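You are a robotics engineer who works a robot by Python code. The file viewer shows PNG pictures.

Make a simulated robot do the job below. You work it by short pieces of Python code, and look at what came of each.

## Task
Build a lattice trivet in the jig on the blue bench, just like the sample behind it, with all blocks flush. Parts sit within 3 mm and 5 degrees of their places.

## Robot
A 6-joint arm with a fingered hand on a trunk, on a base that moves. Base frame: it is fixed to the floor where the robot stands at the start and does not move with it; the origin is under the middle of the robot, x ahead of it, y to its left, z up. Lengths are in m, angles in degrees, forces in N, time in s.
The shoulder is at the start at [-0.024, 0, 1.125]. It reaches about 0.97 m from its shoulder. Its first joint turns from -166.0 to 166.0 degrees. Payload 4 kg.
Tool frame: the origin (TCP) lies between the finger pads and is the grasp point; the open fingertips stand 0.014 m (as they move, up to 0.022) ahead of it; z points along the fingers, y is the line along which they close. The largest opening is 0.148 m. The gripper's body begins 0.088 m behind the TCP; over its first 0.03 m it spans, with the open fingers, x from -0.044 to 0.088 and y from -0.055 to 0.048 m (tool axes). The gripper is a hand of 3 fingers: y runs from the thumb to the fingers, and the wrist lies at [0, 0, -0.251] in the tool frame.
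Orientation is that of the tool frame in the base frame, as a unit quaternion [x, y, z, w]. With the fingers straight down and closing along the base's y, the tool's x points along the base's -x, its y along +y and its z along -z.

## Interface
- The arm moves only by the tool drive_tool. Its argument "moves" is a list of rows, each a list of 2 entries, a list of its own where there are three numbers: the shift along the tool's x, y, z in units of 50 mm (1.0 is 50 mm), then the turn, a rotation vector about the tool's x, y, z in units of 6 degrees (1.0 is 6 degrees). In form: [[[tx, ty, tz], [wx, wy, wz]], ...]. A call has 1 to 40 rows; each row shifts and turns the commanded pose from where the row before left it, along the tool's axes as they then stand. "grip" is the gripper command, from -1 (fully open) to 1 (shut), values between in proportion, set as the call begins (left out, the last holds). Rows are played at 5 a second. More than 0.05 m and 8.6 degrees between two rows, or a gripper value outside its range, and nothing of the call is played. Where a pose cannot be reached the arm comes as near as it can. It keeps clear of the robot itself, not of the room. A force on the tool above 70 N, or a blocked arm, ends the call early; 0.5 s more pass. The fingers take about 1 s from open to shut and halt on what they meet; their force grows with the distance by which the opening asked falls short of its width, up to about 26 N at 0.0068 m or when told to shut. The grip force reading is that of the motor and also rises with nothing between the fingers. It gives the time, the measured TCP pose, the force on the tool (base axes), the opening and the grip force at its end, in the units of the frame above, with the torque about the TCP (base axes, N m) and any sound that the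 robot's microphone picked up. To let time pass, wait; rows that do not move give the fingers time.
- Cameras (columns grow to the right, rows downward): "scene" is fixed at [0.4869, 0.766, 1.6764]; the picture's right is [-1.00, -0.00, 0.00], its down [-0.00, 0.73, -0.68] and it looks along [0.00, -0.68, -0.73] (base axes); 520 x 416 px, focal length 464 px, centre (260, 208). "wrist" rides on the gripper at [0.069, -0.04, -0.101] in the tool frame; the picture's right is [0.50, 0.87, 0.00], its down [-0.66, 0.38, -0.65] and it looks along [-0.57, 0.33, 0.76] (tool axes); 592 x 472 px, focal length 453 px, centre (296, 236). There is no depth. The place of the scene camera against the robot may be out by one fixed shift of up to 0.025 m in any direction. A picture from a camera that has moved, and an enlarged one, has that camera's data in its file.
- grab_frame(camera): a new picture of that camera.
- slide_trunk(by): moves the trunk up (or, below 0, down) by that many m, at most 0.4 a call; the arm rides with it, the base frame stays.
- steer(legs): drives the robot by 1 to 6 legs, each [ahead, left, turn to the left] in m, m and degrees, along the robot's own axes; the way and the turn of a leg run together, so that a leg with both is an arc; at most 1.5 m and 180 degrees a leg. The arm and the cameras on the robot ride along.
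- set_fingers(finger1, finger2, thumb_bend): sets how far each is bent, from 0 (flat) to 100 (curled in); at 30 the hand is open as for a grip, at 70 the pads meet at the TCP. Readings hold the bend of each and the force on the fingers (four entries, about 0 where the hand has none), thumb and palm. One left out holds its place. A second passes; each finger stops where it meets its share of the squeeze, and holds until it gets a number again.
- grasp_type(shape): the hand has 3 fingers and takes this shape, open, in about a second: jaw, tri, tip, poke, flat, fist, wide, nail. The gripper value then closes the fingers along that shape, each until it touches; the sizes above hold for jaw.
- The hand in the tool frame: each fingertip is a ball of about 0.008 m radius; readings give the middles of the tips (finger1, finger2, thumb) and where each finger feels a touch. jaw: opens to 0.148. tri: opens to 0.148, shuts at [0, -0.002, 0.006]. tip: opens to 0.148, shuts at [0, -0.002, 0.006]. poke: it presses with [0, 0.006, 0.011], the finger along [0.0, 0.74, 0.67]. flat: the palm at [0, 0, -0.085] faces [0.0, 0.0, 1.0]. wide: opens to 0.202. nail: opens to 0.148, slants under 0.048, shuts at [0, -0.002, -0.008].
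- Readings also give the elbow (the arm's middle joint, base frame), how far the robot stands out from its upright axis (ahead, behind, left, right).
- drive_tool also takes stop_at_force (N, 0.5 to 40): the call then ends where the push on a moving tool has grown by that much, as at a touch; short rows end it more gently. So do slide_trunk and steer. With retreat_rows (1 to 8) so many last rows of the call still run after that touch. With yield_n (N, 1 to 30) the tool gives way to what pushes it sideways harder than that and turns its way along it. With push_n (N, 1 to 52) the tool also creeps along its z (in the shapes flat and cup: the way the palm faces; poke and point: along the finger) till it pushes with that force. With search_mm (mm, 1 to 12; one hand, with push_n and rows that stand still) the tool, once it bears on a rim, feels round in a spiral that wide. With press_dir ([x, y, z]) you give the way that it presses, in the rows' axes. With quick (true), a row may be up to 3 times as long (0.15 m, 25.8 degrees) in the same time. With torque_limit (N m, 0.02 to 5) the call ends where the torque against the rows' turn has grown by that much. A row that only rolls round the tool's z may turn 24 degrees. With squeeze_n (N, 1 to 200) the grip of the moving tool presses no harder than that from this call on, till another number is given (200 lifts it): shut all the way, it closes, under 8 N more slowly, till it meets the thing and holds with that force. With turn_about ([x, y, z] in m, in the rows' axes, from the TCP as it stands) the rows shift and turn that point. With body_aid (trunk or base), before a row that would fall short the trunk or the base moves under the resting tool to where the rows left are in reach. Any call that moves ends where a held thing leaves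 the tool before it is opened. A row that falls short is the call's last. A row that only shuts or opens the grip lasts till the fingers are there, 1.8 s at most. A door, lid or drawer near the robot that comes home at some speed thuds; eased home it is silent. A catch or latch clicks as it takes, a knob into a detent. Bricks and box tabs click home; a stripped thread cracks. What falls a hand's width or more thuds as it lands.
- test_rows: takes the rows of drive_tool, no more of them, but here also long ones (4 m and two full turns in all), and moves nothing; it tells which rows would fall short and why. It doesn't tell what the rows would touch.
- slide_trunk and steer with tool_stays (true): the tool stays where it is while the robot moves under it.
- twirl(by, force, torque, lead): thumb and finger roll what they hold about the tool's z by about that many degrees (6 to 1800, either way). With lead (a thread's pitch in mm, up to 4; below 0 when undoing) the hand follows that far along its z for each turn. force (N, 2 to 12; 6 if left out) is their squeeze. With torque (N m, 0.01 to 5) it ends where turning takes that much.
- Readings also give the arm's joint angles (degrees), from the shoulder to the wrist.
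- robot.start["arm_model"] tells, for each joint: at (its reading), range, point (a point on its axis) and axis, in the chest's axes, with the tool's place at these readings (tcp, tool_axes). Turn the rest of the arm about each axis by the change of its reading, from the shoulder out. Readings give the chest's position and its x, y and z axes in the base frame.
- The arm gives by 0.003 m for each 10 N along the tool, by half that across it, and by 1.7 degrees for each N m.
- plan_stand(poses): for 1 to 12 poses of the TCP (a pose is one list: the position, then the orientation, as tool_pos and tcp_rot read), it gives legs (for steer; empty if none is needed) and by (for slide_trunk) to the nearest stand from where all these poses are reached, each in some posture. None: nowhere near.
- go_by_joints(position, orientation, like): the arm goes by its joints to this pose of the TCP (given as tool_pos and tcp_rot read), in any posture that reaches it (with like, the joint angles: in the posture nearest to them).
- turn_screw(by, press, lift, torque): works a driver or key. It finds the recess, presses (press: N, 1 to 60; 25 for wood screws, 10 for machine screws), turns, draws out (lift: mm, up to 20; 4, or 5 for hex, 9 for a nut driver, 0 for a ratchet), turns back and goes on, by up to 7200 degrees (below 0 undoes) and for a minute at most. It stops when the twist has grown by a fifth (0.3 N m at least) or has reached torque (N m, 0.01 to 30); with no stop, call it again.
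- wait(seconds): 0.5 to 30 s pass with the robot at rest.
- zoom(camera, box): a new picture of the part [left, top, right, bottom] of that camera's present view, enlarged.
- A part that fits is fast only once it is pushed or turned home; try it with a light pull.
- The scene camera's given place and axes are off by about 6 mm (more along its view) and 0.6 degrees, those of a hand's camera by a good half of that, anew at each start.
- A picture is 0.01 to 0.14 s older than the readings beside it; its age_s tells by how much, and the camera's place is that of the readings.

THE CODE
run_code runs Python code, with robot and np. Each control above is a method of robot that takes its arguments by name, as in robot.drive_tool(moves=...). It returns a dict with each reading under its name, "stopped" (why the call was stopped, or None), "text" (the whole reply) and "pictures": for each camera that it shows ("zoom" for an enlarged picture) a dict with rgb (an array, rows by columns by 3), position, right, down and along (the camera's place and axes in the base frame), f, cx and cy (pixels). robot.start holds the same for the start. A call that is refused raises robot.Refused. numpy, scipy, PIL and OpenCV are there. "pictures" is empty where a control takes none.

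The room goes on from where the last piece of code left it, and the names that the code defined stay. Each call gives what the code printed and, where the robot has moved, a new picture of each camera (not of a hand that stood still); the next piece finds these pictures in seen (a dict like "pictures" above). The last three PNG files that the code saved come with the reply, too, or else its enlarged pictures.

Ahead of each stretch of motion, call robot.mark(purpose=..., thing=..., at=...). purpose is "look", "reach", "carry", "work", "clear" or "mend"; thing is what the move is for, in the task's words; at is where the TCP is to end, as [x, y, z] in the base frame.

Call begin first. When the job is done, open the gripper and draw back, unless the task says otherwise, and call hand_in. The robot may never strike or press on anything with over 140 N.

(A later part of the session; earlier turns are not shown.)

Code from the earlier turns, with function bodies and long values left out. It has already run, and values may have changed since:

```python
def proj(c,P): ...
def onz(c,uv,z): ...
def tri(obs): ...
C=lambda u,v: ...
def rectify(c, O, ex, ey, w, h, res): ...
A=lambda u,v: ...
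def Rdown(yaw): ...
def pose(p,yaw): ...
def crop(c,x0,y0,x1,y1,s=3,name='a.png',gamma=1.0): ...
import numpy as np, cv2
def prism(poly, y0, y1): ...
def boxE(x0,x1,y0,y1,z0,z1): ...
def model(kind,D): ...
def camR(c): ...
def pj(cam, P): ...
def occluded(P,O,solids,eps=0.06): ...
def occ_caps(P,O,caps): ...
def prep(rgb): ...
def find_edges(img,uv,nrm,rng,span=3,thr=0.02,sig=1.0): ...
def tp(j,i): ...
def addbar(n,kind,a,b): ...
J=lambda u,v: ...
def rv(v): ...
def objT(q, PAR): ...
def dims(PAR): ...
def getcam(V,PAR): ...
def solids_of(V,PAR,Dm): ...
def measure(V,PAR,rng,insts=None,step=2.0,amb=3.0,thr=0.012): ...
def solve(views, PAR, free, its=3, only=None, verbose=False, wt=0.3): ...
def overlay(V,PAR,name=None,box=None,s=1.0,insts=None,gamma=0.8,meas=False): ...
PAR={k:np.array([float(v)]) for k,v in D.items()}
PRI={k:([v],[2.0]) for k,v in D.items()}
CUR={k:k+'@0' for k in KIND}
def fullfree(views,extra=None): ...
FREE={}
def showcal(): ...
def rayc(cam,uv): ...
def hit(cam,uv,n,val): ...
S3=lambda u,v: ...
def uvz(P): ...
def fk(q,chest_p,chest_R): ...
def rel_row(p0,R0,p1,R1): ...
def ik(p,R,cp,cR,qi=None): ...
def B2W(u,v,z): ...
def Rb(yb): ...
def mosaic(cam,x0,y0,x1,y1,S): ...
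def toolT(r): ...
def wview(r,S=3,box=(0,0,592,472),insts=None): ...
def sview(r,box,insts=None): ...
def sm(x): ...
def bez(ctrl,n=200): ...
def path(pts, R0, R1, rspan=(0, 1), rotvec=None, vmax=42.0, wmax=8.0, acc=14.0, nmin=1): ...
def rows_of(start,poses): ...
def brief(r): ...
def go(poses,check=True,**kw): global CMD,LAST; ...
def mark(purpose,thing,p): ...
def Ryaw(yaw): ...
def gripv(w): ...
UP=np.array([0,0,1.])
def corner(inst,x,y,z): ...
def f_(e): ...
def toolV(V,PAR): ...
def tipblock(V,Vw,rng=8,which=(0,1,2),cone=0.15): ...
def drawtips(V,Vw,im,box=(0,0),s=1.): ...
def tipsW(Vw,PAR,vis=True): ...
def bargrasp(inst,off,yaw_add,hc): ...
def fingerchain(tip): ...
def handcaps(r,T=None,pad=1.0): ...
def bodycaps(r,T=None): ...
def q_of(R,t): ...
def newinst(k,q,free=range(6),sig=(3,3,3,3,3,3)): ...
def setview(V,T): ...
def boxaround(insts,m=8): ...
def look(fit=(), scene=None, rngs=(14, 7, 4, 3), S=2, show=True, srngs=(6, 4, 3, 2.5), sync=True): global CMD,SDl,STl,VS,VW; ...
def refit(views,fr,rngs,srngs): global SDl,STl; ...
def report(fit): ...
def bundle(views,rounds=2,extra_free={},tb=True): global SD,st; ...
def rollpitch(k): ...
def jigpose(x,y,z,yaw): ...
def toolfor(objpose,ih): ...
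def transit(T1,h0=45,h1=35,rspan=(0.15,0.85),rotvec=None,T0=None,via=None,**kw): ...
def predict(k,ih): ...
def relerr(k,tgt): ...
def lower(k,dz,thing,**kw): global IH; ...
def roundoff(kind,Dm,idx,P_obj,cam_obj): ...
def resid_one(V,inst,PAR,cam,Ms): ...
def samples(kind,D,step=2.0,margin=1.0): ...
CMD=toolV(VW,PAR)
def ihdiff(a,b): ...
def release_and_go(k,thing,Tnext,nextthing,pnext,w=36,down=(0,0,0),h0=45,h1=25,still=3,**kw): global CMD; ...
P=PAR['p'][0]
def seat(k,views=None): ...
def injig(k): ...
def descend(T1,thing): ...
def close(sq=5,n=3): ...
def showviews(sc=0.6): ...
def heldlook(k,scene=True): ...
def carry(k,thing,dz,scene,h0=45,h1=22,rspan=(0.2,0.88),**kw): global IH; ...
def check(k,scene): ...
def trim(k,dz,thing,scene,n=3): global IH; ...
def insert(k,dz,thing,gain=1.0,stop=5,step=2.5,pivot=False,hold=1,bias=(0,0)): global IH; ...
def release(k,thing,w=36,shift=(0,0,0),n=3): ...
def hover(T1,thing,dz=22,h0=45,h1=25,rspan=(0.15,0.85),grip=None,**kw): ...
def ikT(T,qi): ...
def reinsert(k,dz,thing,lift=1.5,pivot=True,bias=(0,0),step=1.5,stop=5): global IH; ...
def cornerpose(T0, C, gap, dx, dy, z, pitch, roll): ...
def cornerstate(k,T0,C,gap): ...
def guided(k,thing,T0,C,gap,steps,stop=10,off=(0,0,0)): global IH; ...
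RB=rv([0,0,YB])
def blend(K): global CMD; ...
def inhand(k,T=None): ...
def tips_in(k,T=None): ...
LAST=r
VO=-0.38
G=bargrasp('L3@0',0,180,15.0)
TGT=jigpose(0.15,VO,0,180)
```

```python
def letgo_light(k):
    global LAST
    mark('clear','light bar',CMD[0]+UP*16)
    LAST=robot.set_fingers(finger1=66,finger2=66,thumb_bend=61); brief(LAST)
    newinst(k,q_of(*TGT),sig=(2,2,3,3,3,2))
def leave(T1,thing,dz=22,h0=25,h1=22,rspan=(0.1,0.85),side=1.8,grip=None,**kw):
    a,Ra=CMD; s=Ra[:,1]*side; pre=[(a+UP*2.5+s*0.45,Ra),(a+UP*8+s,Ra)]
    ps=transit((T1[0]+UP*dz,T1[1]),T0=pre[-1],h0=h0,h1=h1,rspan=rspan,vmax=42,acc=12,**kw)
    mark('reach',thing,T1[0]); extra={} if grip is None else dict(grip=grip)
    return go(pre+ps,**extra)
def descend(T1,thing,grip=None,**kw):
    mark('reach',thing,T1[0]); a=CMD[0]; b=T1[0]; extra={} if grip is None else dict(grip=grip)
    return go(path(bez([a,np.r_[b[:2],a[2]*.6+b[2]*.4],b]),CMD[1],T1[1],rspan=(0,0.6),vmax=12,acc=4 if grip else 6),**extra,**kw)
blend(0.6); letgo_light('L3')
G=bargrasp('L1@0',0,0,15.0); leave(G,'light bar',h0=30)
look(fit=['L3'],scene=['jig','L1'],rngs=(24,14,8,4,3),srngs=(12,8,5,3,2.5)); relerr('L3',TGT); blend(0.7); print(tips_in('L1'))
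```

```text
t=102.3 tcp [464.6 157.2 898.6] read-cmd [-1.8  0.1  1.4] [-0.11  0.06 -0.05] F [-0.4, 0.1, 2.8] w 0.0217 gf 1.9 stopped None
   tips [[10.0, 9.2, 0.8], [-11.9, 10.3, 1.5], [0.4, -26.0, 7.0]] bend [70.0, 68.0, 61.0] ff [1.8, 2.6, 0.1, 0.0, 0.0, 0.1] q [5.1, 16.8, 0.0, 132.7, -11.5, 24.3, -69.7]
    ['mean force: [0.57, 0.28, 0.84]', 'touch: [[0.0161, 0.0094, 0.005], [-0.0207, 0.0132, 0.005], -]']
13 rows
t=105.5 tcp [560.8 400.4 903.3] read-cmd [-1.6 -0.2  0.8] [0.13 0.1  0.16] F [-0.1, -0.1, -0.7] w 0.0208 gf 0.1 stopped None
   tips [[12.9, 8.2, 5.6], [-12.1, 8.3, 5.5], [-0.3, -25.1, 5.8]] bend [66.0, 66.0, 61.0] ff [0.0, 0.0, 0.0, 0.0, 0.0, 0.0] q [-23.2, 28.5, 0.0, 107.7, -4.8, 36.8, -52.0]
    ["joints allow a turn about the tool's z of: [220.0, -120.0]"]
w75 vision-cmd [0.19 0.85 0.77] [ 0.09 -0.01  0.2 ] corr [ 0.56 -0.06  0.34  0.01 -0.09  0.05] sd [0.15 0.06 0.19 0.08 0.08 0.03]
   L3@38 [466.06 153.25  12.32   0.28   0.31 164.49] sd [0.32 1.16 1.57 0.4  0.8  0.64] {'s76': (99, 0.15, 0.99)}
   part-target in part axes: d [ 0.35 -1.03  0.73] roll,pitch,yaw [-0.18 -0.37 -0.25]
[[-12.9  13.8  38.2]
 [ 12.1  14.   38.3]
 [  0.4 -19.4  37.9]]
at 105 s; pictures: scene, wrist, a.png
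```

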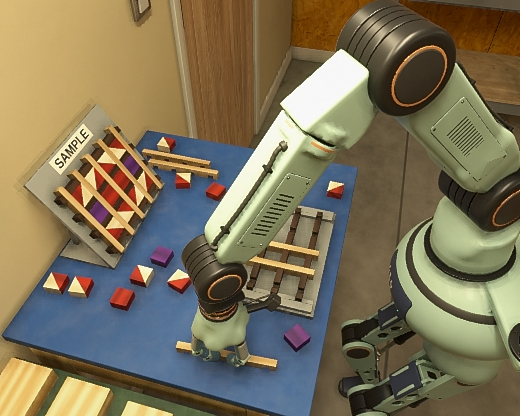

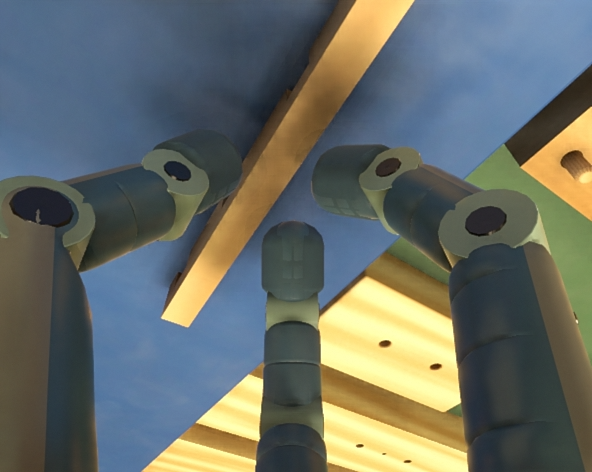

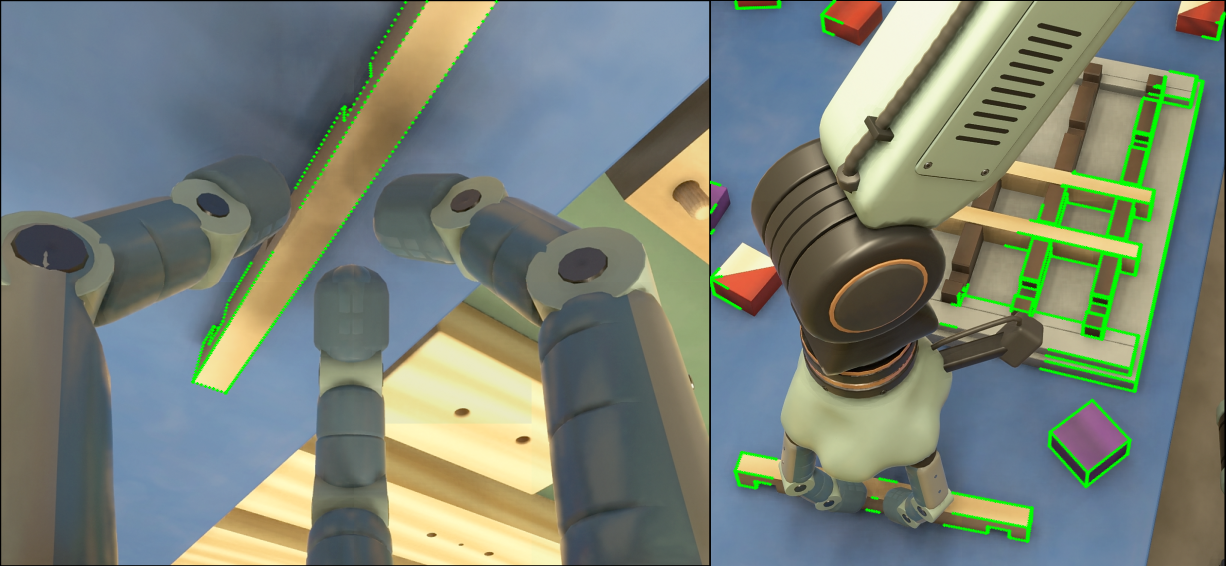

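```python
seat('L3',[VS])
G=bargrasp('L1@0',0,0,14.5); descend(G,'light bar',grip=gripv(34)); close(8,n=6); heldlook('L1'); blend(0.6)
TGT=jigpose(0.15,2*P+VO,0,0)
_=carry('L1','light bar',23,['L1','jig'],h0=45,h1=18,rspan=(0.2,0.88)); blend(0.75); print(tips_in('L1'))
```

```text
seated L3@38 [  -0.02    0.04   -0.      0.      0.   -179.96] {'s76': (100, 0.21, 1.0)}
5 rows
t=106.8 tcp [560.2 402.1 879.2] read-cmd [-2.2  1.5 -0.8] [ 0.23 -0.02  0.16] F [-0.3, 1.1, -0.4] w 0.0339 gf 0.1 stopped None
   tips [[21.7, 11.9, 6.6], [-21.1, 12.4, 6.4], [-0.3, -25.1, 5.8]] bend [61.0, 61.0, 61.0] ff [0.0, 0.0, 0.0, 0.0, 0.0, 0.0] q [-23.1, 31.3, 0.0, 108.0, -5.2, 33.7, -51.6]
    ["joints allow a turn about the tool's z of: [220.0, -120.0]"]
6 rows
t=108.8 tcp [560.2 402.  879.2] read-cmd [-2.2  1.4 -0.8] [ 0.23 -0.02  0.16] F [0.2, 1.1, 1.1] w 0.0165 gf 8.4 stopped None
   tips [[7.1, 7.8, 4.2], [-9.6, 8.4, 2.7], [0.1, -16.8, 6.2]] bend [70.0, 70.0, 65.0] ff [4.9, 3.6, 0.1, 0.0, 8.2, 0.0] q [-23.1, 31.3, 0.0, 108.0, -5.2, 33.7, -51.7]
    ['mean force: [0.2, -0.09, 0.09]', 'touch: [[0.006, 0.0023, 0.0059], [-0.008, 0.0023, 0.004], [-0.0003, -0.0107, 0.0047]]', "joints allow a turn about the tool's z of: [220.0, -120.0]"]
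w77 vision-cmd [-0.38  1.42 -0.54] [0.09 0.   0.19] corr [ 1.59  0.11 -0.67  0.02  0.01 -0.06] sd [0.18 0.2  0.38 0.09 0.09 0.07]
   L1@39 [562.65 398.39   2.04   4.19  -1.09 -11.87] sd [0.06 0.19 0.39 0.13 0.1  0.05] {'w77': (291, 0.2, 1.0), 's78': (171, 0.18, 0.98)}
   moved [ 1.21  2.45  2.04  4.19 -1.09 -0.56] pitch(+x end up) 0.20 roll(+y side up) 4.32 tips [[-8.6, 12.2, 12.9], [8.1, 13.1, 14.3], [-1.2, -12.4, 12.7]]
10 rows
t=111.3 tcp [491.9 252.8 912.1] read-cmd [-0.6 -1.   0.4] [-0.08  0.   -0.1 ] F [0.0, 0.4, -0.3] w 0.016 gf 7.9 stopped None
   tips [[6.2, 8.0, 4.1], [-9.6, 8.4, 2.7], [0.1, -16.8, 6.2]] bend [70.0, 70.0, 65.0] ff [5.4, 3.6, 0.0, 0.0, 8.4, 0.1] q [-8.9, 17.3, 0.0, 127.1, -9.9, 30.4, -58.0]
    ['touch: [[0.0052, 0.0017, 0.0049], [-0.0078, 0.0022, 0.003], [0.0005, -0.0107, 0.0052]]', "joints allow a turn about the tool's z of: [230.0, -110.0]"]
w79 vision-cmd [-0.97 -1.66  0.77] [ 0.08  0.18 -0.01] corr [-0.76 -0.95 -0.73  0.09  0.12  0.08] sd [0.03 0.03 0.04 0.03 0.01 0.01]
   L1@40 [491.91 247.01  34.47  -0.78  -0.1  -15.05] sd [0.05 0.03 0.05 0.1  0.04 0.02] {'w79': (287, 0.43, 0.97), 's80': (167, 0.24, 0.97)}
   part-target in part axes: d [-0.07 -1.92 22.88] roll,pitch,yaw [-0.73 -0.3   0.2 ]
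   in-hand change [-0.49 -0.01  0.88] [-0.76 -0.5   0.21]
[[ -8.   12.3  14.1]
 [  7.8  12.9  15.2]
 [ -1.7 -12.5  13.4]]
at 111 s; pictures: scene, wrist, a.png
```

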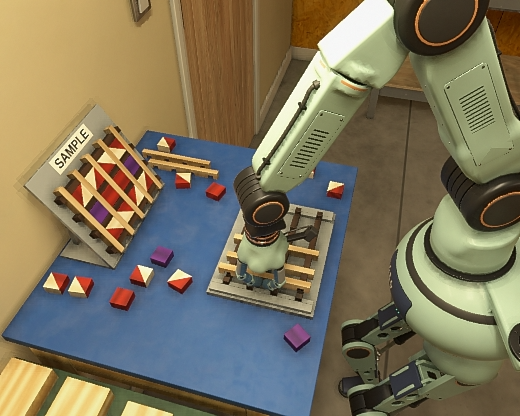

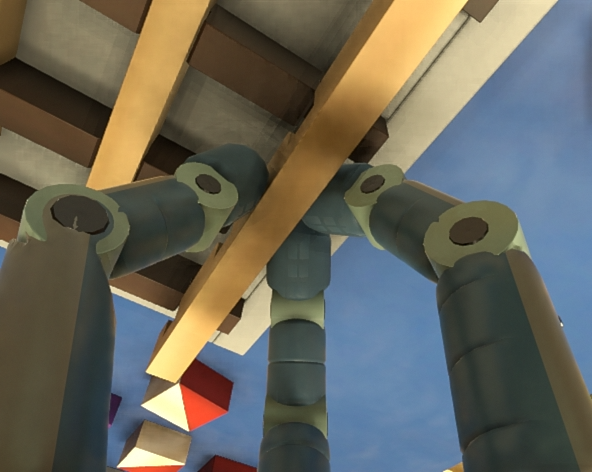

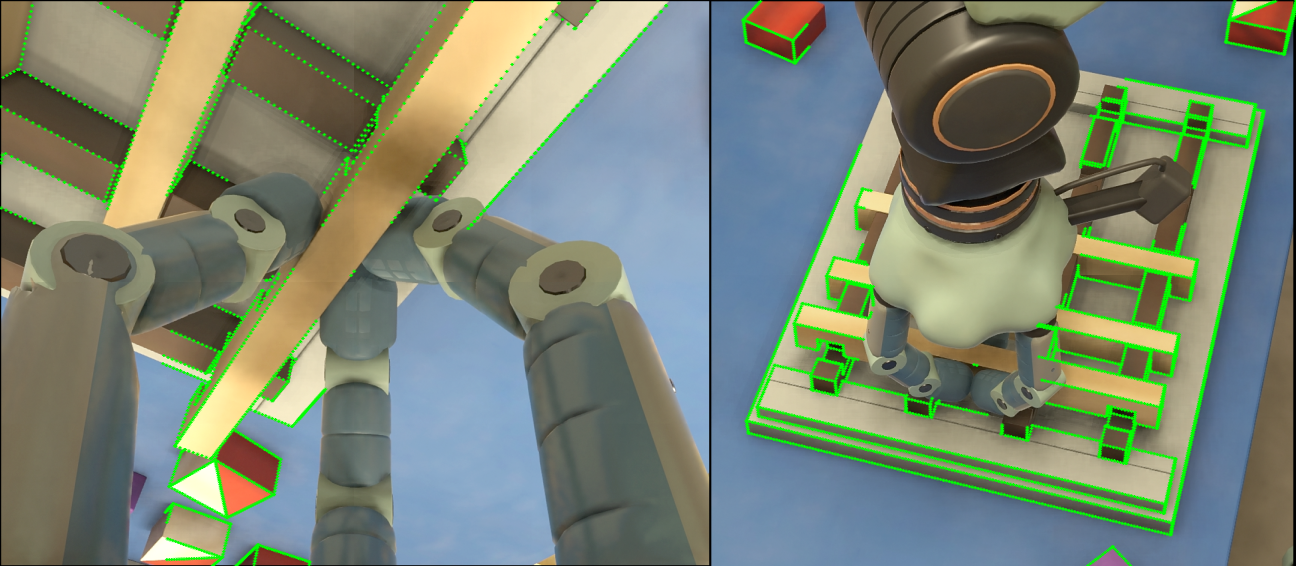

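```python
r=insert('L1',6.0,'light bar',hold=2,step=2.8,stop=6); _=check('L1',['L1','jig']); print(tips_in('L1'))
```

```text
STOP stopped in row 8: the force on the tool changed by as much as was asked; the commanded pose now lies on the row's line, as far along as the tool got
8 rows
t=113.6 tcp [490.1 255.5 896.3] read-cmd [0. 0. 0.] [0. 0. 0.] F [0.2, 0.1, 0.1] w 0.0148 gf 7.6 stopped stopped in row 8: the force on the tool changed by as much as was asked; the commanded pose now lies on the row's line, as far along as the tool got
   tips [[4.9, 7.3, 3.9], [-8.3, 7.9, 3.4], [-0.8, -17.0, 6.5]] bend [71.0, 70.0, 66.0] ff [6.1, 4.1, 0.1, 0.1, 7.9, 0.0] q [-8.6, 19.5, 0.0, 127.2, -8.9, 28.0, -58.6]
    ['touch: [[0.0047, 0.0037, 0.0047], [-0.0079, 0.0034, 0.0041], [0.0003, -0.0109, 0.0065]]', "joints allow a turn about the tool's z of: [230.0, -110.0]", "stopped in row 8: the force on the tool changed by as much as was asked; the commanded pose now lies on the row's line, as far along as the tool got"]
w81 vision-cmd [ 2.34 -1.61  0.78] [0.16 0.14 0.13] corr [-0.2   0.11  0.88  0.28 -0.01  0.08] sd [0.03 0.02 0.04 0.04 0.01 0.01]
   L1@41 [492.35 249.16  19.1    1.54   0.58 -15.5 ] sd [0.05 0.03 0.05 0.1  0.04 0.02] {'w81': (261, 0.26, 1.0), 's82': (164, 0.22, 0.96)}
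   part-target in part axes: d [-0.22  0.27  7.51] roll,pitch,yaw [ 1.33  0.97 -0.25]
   in-hand change [ 0.52 -0.02 -0.1 ] [ 1.15  1.08 -0.02]
[[ -6.4  11.9  13.8]
 [  6.8  12.7  14.4]
 [ -0.5 -12.4  13.2]]
at 114 s; pictures: scene, wrist, a.png
```

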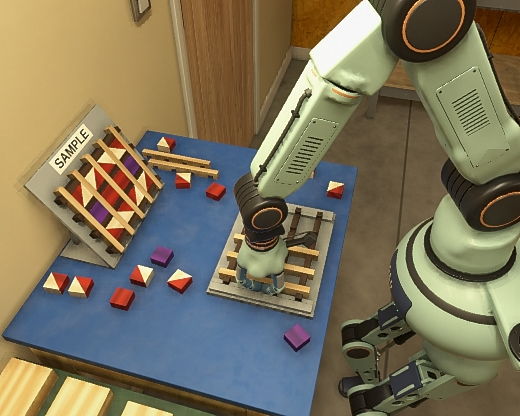

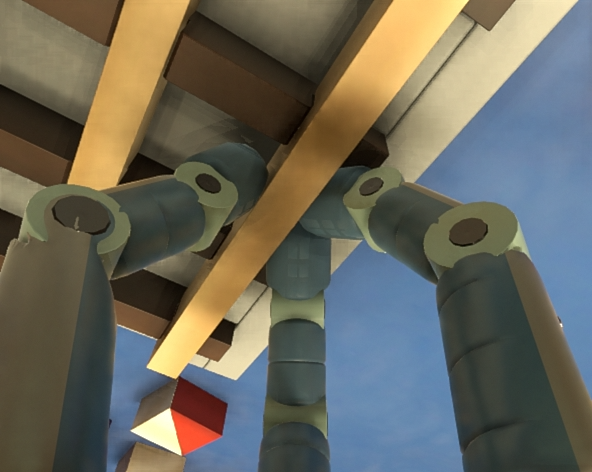

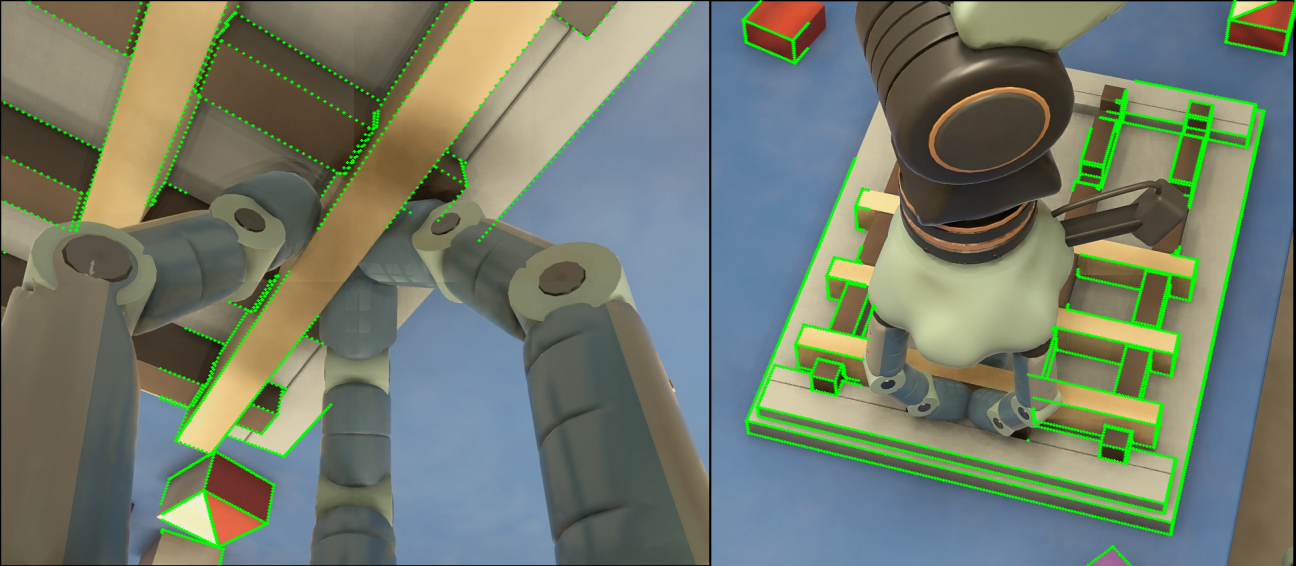

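```python
letgo_light('L1')
R5,t5=objT(PAR['L5@0'],PAR); R4,t4=objT(PAR['L4@0'],PAR)
print('L4 face in L5 frame',[(R5.T@(t4+R4@np.array([x,-6.43,0])-t5)).round(1) for x in (10,55)])
Rg=Ryaw(PAR['L5@0'][5]); G=(t5+R5@np.array([0,0,15.0])-Rg@np.array([0,-4.2,6.0]),Rg)
leave(G,'light bar',dz=16,h0=35,h1=25,side=0.6,grip=gripv(29))
look(fit=['L1'],scene=['jig','L5'],rngs=(24,14,8,4,3),srngs=(12,8,5,3,2.5)); relerr('L1',TGT); seat('L1',[VS]); print(tips_in('L5'))
```

```text
t=114.9 tcp [490.5 254.9 897.6] read-cmd [-1.9  1.   0.5] [-0.29 -0.24 -0.13] F [-0.1, -0.3, 2.9] w 0.0222 gf 2.3 stopped None
   tips [[8.9, 9.2, 1.4], [-12.2, 9.5, 2.0], [-0.3, -26.1, 6.4]] bend [70.0, 68.0, 61.0] ff [1.7, 2.5, 0.0, 0.1, 0.0, 0.0] q [-8.5, 19.4, 0.0, 127.2, -8.8, 28.1, -58.6]
    ['mean force: [0.24, 0.29, 0.78]', 'touch: [[0.017, 0.0115, 0.0052], [-0.0207, 0.0133, 0.0049], -]']
L4 face in L5 frame [array([-22.7,  24.2,   0. ]), array([22.3, 25.1,  0. ])]
18 rows
t=119.2 tcp [ 721.1 -145.2  897.3] read-cmd [-1.6 -0.3  0.8] [-0.34  0.05  0.22] F [0.2, -0.2, -1.0] w 0.0289 gf 0.0 stopped None
   tips [[18.7, 11.2, 5.8], [-20.0, 11.0, 5.9], [-0.3, -23.0, 6.1]] bend [62.0, 62.0, 62.0] ff [0.1, 0.0, 0.1, 0.0, 0.0, 0.0] q [30.6, 62.8, 0.0, 39.1, 3.7, 71.4, -106.2]
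    ["joints allow a turn about the tool's z of: [270.0, -60.0]"]
w83 vision-cmd [ 0.74 -0.06  1.75] [-0.33  0.04  0.25] corr [ 0.82 -0.29  1.23  0.15 -0.03  0.04] sd [0.04 0.03 0.05 0.04 0.05 0.02]
   L1@42 [492.2  248.78  11.77  -0.43   0.06 -15.5 ] sd [0.08 1.   1.38 0.49 0.54 0.38] {'s84': (224, 0.08, 0.98)}
   part-target in part axes: d [-0.26 -0.13  0.18] roll,pitch,yaw [-0.43 -0.06 -0.24]
seated L1@42 [-0.09 99.72 -0.    0.    0.   -0.28] {'s84': (222, 0.15, 0.99)}
[[-18.   15.4  32.9]
 [ 20.7  15.4  32.8]
 [  1.1 -18.7  32.8]]
at 119 s; pictures: scene, wrist, a.png
```

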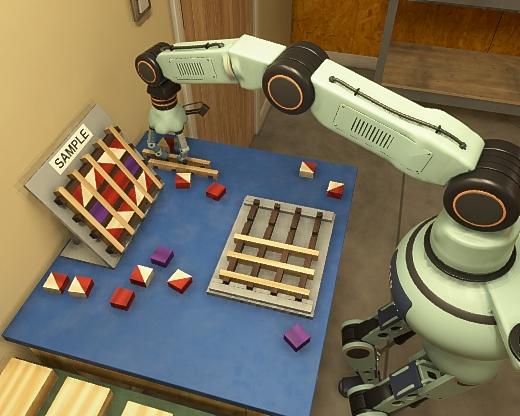

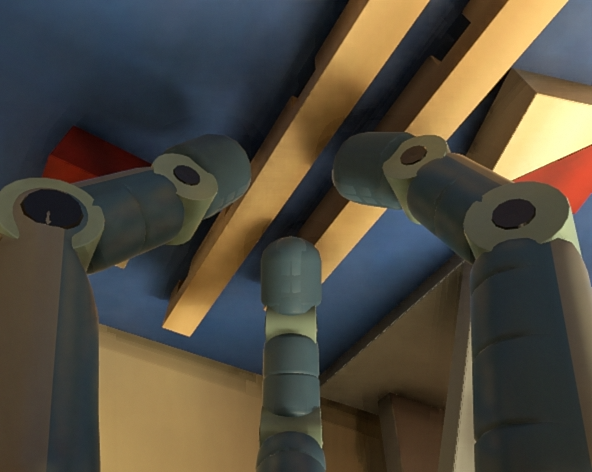

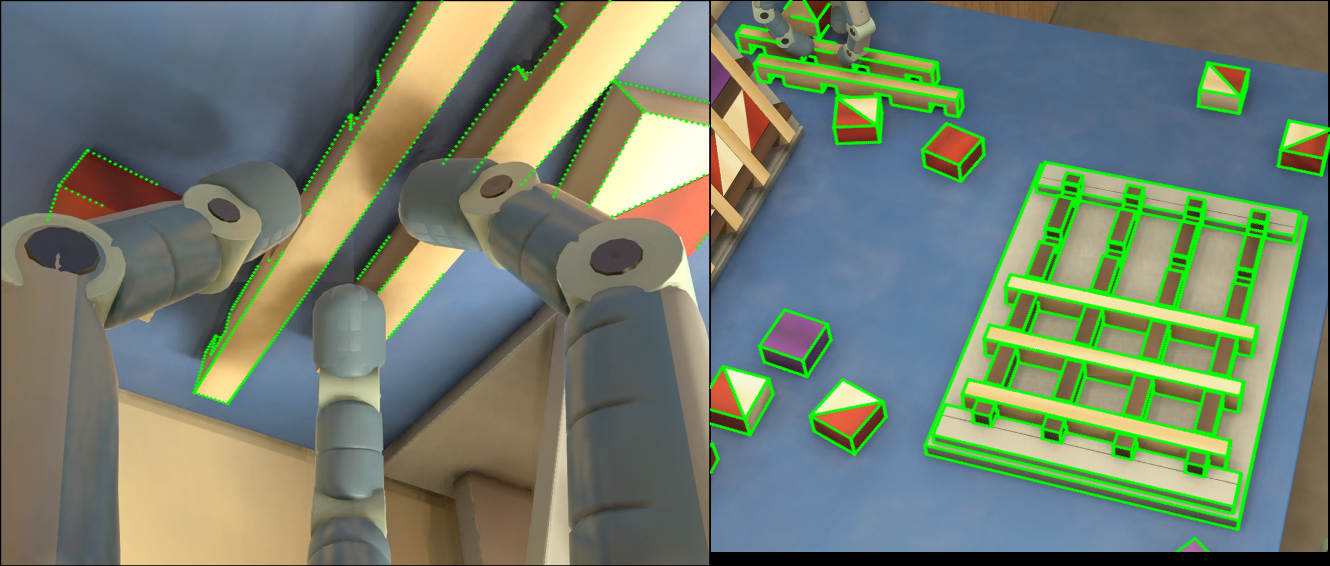

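```python
blend(0.7)
a=CMD[0]; b=G[0]; mark('reach','light bar',b)
poses=[(np.r_[b[:2],a[2]+(b[2]-a[2])*s],G[1]) for s in (0.12,0.33,0.56,0.76,0.91,1.0)]
go(poses,stop_at_force=5)
newinst('L4',PAR[CUR['L4']],sig=(2,2,1,6,6,2)); newinst('L5',PAR[CUR['L5']],sig=(2,2,1,6,6,2))
look(fit=['L4','L5'],scene=['L4','L5']); print(tips_in('L5'),rollpitch('L4'),rollpitch('L5'))
```

```text
6 rows
t=121.0 tcp [ 721.4 -143.2  880.8] read-cmd [-1.3  1.7  0.3] [ 0.11 -0.02 -0.25] F [0.0, -0.3, -0.2] w 0.0286 gf 0.1 stopped None
   tips [[19.5, 11.3, 6.2], [-20.0, 11.0, 5.9], [-0.3, -23.0, 6.1]] bend [62.0, 62.0, 62.0] ff [0.2, 0.0, 0.0, 0.0, 0.1, 0.1] q [30.6, 64.4, 0.0, 38.7, 4.2, 70.5, -105.9]
    ["joints allow a turn about the tool's z of: [270.0, -60.0]"]
w85 vision-cmd [1.25 0.57 1.02] [ 0.1   0.12 -0.23] corr [ 2.09 -0.53  0.08 -0.05 -0.03  0.03] sd [0.04 0.07 0.07 0.08 0.06 0.04]
   L4@43 [ 698.45 -108.63    0.58   -0.66    0.28  -15.23] sd [0.06 0.08 0.06 0.26 0.08 0.06] {'w85': (63, 1.75, 0.56), 's86': (261, 1.45, 0.6)}
   L5@44 [ 721.54 -149.01    0.     -0.38    0.11  -15.62] sd [0.06 0.05 0.06 0.11 0.06 0.03] {'w85': (318, 0.17, 1.0), 's86': (206, 0.27, 0.97)}
   poor: {('w85', 'L4@43'): (63, 1.75, 0.56), ('s86', 'L4@43'): (261, 1.45, 0.6)}
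[[-18.4  16.5  16. ]
 [ 21.1  16.   16.2]
 [  1.2 -17.9  15.8]] pitch(+x end up) -0.09 roll(+y side up) -0.71 pitch(+x end up) -0.01 roll(+y side up) -0.39
at 121 s; pictures: scene, wrist, a.png
```

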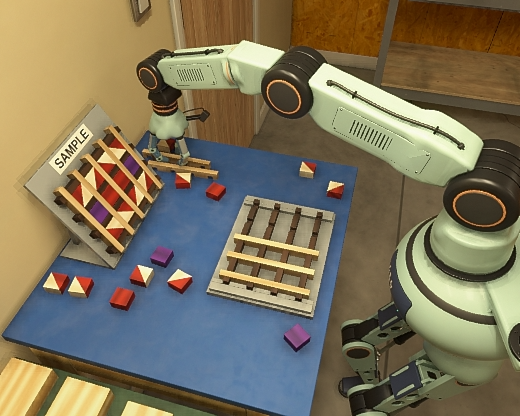

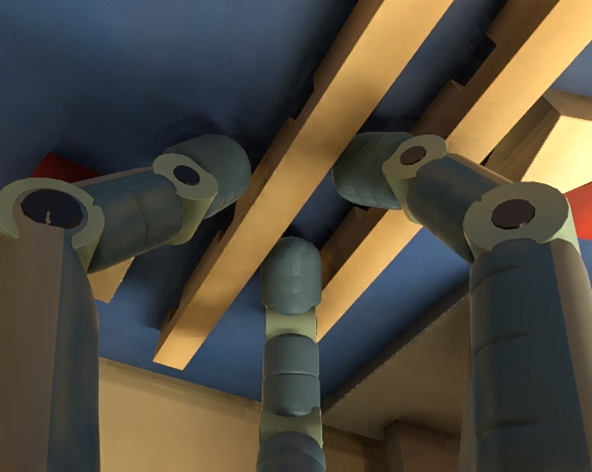

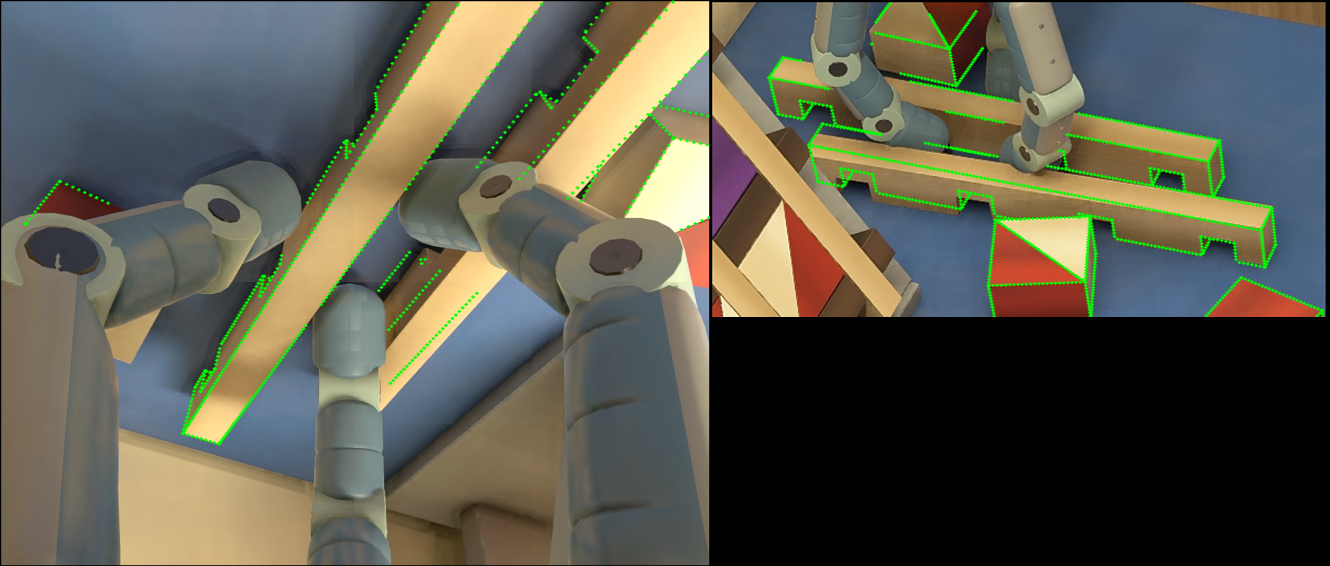

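```python
blend(0.7); T0=(CMD[0]-UP*1.0-RB[:,1]*0.4,CMD[1])
go([T0]*7,grip=1.0,squeeze_n=8,check=False)
i4=CUR['L4']; PRI[i4]=(PAR[i4].copy(),np.array([4,4,1,6,6,3.]))
newinst('L4',PAR[i4]+[0,1,0,0,0,1.2],sig=(4,4,1,6,6,3)); newinst('L5',PAR[CUR['L5']],sig=(4,4,4,8,8,4))
look(fit=['L4','L5'],scene=['L4','L5'],rngs=(24,16,10,6,4,3),srngs=(9,6,4,3,3,2.5)); blend(0.6); print(tips_in('L5'),rollpitch('L4'),rollpitch('L5'),PAR['L4@0'])
```

```text
7 rows
t=122.4 tcp [ 720.5 -144.3  880.6] read-cmd [-3.   0.5  0.4] [ 0.05 -0.1  -0.09] F [0.3, -0.9, 0.6] w 0.0146 gf 8.6 stopped None
   tips [[6.8, 6.3, 4.4], [-6.9, 7.2, 4.1], [-0.1, -16.3, 5.7]] bend [70.0, 70.0, 65.0] ff [4.6, 5.1, 0.0, 0.0, 8.1, 0.0] q [30.7, 64.6, 0.0, 38.4, 4.2, 70.5, -106.0]
    ['mean force: [0.1, 0.12, 0.07]', 'touch: [[0.0057, 0.0028, 0.0044], [-0.0061, 0.0026, 0.0054], [0.0002, -0.012, 0.0065]]', "joints allow a turn about the tool's z of: [270.0, -60.0]"]
w87 vision-cmd [ 0.16 -0.18 -0.03] [-0.04 -0.02 -0.1 ] corr [ 0.96 -0.24 -1.14 -0.    0.09  0.01] sd [0.04 0.06 0.06 0.06 0.07 0.04]
   L4@45 [ 699.27 -106.6     0.     -0.49    0.1   -12.9 ] sd [0.04 0.05 0.04 0.15 0.06 0.04] {'w87': (121, 0.18, 1.0), 's88': (324, 0.29, 0.98)}
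   L5@46 [ 721.19 -148.52    0.58    4.4    -1.21  -15.49] sd [0.05 0.05 0.05 0.11 0.05 0.03] {'w87': (270, 0.23, 1.0), 's88': (244, 0.36, 0.97)}
[[ -5.4  11.6  14.8]
 [  8.4  12.4  15.1]
 [  1.4 -11.1  15.3]] pitch(+x end up) 0.01 roll(+y side up) -0.50 pitch(+x end up) -0.01 roll(+y side up) 4.56 [ 698.112  -110.7945    0.        0.        0.      -14.4344]
at 122 s; pictures: scene, wrist, a.png
```

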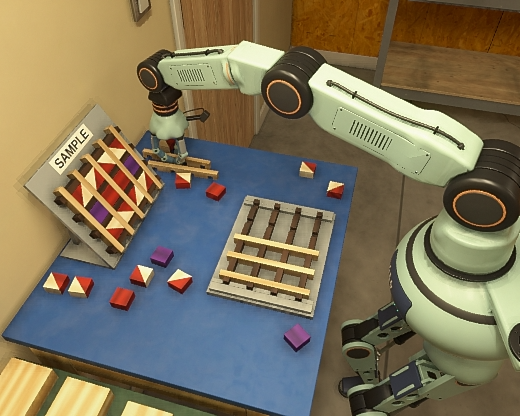

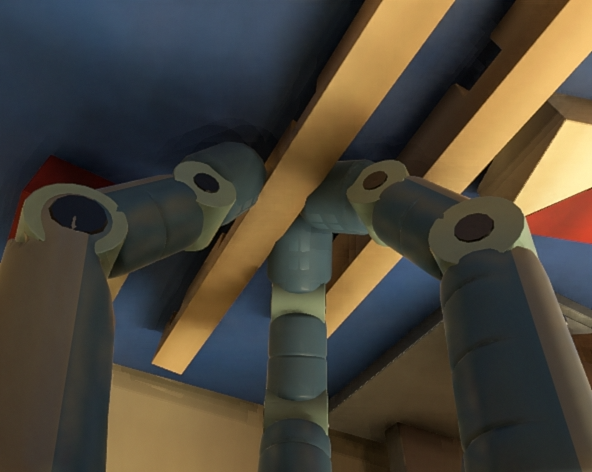

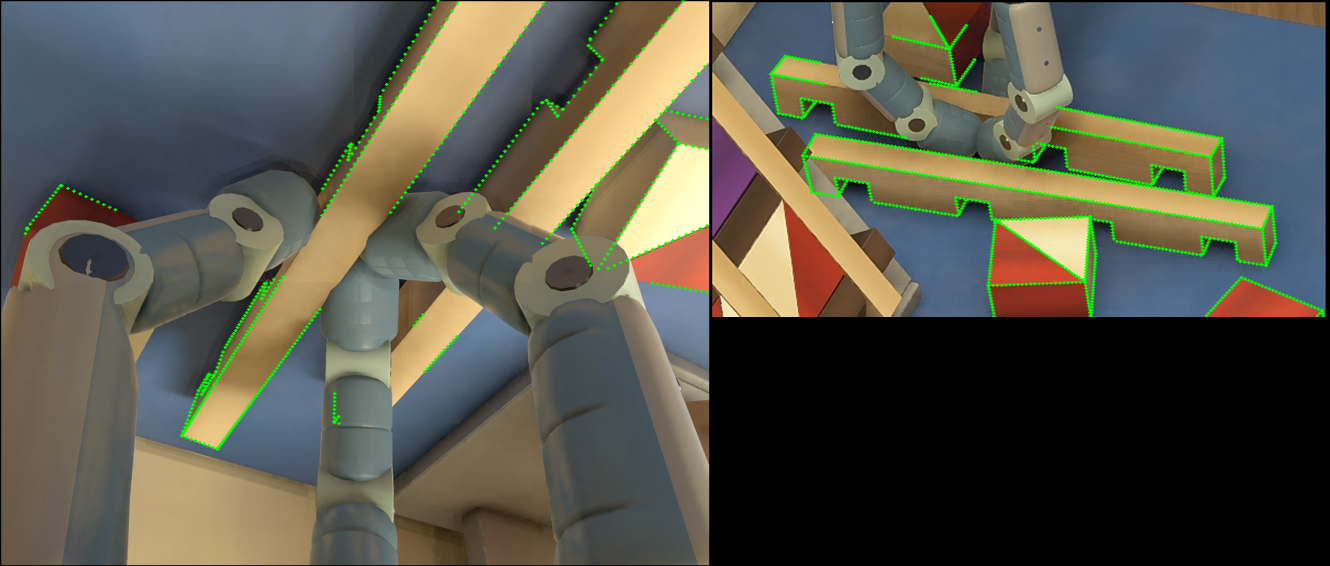

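```python
i=CUR['L4']; PAR[i][2:5]=0; FREE[i]=[0,1,5]
TGT=jigpose(0.1,-P+VO,0,0)
_=carry('L5','light bar',23,['L5','jig'],h0=55,h1=18,rspan=(0.2,0.88)); blend(0.75); print(tips_in('L5'))
```

```text
16 rows
t=125.9 tcp [453.6 108.6 912.5] read-cmd [-2.1 -0.3 -1.3] [ 0.12 -0.2   0.01] F [-0.2, -0.5, 0.9] w 0.0145 gf 8.1 stopped None
   tips [[6.8, 6.3, 4.4], [-5.8, 6.4, 3.4], [-0.1, -16.3, 5.7]] bend [70.0, 70.0, 65.0] ff [4.8, 5.4, 0.0, 0.0, 8.1, 0.0] q [14.1, 14.3, 0.0, 133.2, -6.1, 25.3, -83.0]
    ['touch: [[0.006, 0.0013, 0.0039], [-0.0051, 0.002, 0.0053], [0.0002, -0.0123, 0.0057]]', "joints allow a turn about the tool's z of: [250.0, -90.0]"]
w89 vision-cmd [-0.79 -1.45 -1.16] [0.13 0.04 0.04] corr [ 1.45 -0.93  1.03  0.07  0.05 -0.1 ] sd [0.02 0.03 0.03 0.02 0.02 0.01]
   L5@47 [452.33 102.47  33.25   0.82  -0.07 -15.34] sd [0.06 0.03 0.04 0.1  0.04 0.02] {'w89': (268, 0.24, 1.0), 's90': (173, 0.23, 0.99)}
   poor: {('w89', 'B4@0'): (70, 2.55, 0.41)}
   part-target in part axes: d [-0.18 -1.47 21.66] roll,pitch,yaw [ 0.81  0.15 -0.08]
   in-hand change [-0.22  0.11  0.16] [ 0.69  0.08 -0.12]
[[ -5.6  11.7  14.9]
 [  7.   11.8  15.9]
 [  1.2 -11.   15.6]]
at 126 s; pictures: scene, wrist, a.png
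```

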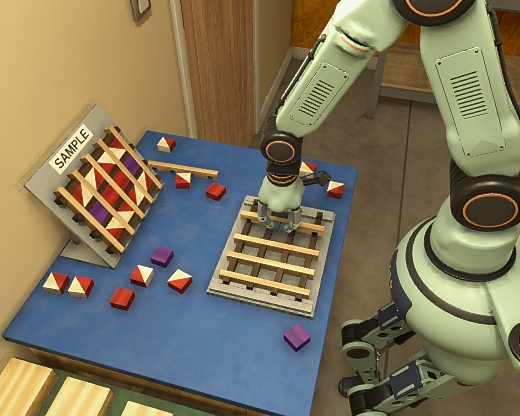

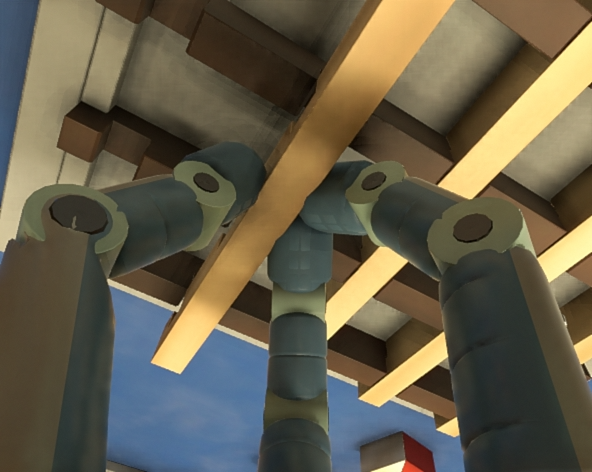

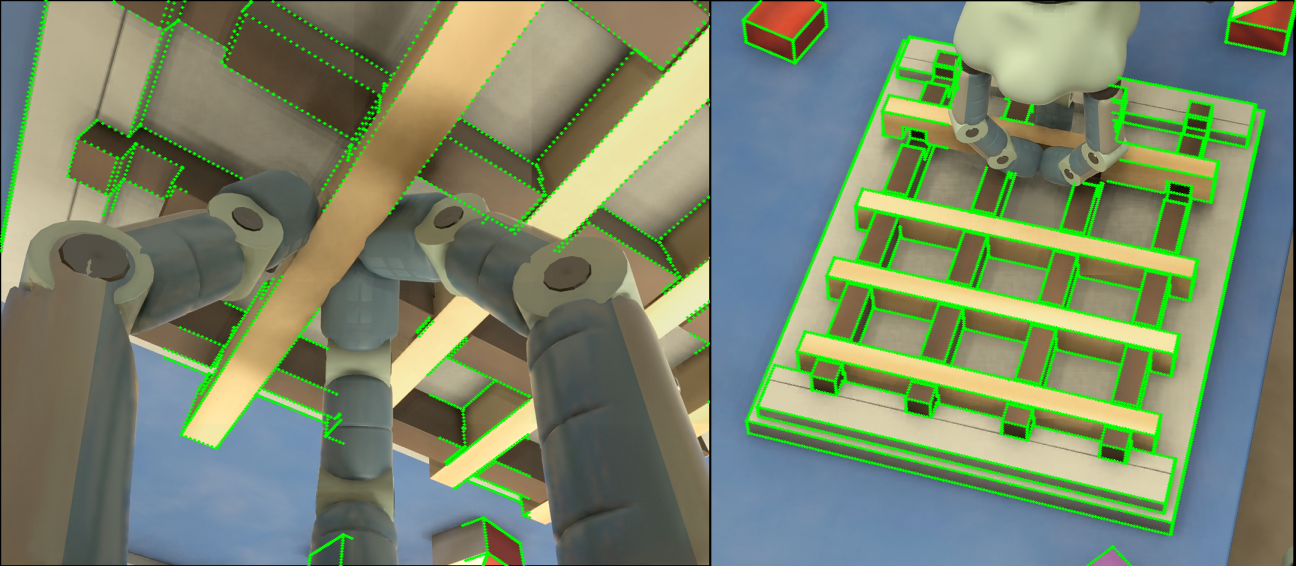

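```python
r=insert('L5',6.3,'light bar',hold=2,step=2.8,stop=6); _=check('L5',['L5','jig','B4']); print(tips_in('L5'),{k:v for k,v in STl.items() if k[1]=='B4@0'})
```

```text
8 rows
t=127.9 tcp [453.3 109.3 897.1] read-cmd [-2.2  0.2 -0.1] [-0.21 -0.16  0.01] F [0.9, 0.4, -0.5] w 0.0144 gf 8.4 stopped None
   tips [[6.6, 7.2, 3.1], [-5.8, 6.4, 3.4], [-0.1, -16.3, 5.7]] bend [70.0, 70.0, 65.0] ff [5.4, 6.3, 0.0, 0.1, 8.1, 0.0] q [13.2, 16.6, 0.0, 133.6, -9.6, 22.6, -78.6]
    ['touch: [[0.0044, 0.002, 0.005], [-0.0051, 0.0031, 0.0059], [0.0002, -0.0126, 0.006]]', "joints allow a turn about the tool's z of: [250.0, -90.0]"]
w91 vision-cmd [-0.47 -0.1   0.29] [-0.29 -0.11 -0.09] corr [ 0.92 -0.44 -0.34 -0.05  0.01 -0.  ] sd [0.02 0.02 0.03 0.02 0.02 0.01]
   L5@48 [452.31 103.62  18.44  -0.53   0.53 -15.43] sd [0.07 0.04 0.04 0.11 0.05 0.02] {'w91': (233, 0.2, 1.0), 's92': (160, 0.22, 0.99)}
   part-target in part axes: d [-0.5  -0.37  6.85] roll,pitch,yaw [-0.65  0.37 -0.17]
   in-hand change [ 0.13 -0.09 -0.23] [-0.41  0.55 -0.07]
[[ -5.5  12.6  15.9]
 [  6.9  11.8  15.8]
 [  1.2 -11.   15.3]] {('w91', 'B4@0'): (23, 3.417369238802323, 0.43478260869565216), ('s92', 'B4@0'): (159, 0.28336806680872817, 0.9685534591194969)}
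at 128 s; pictures: scene, wrist, a.png
```

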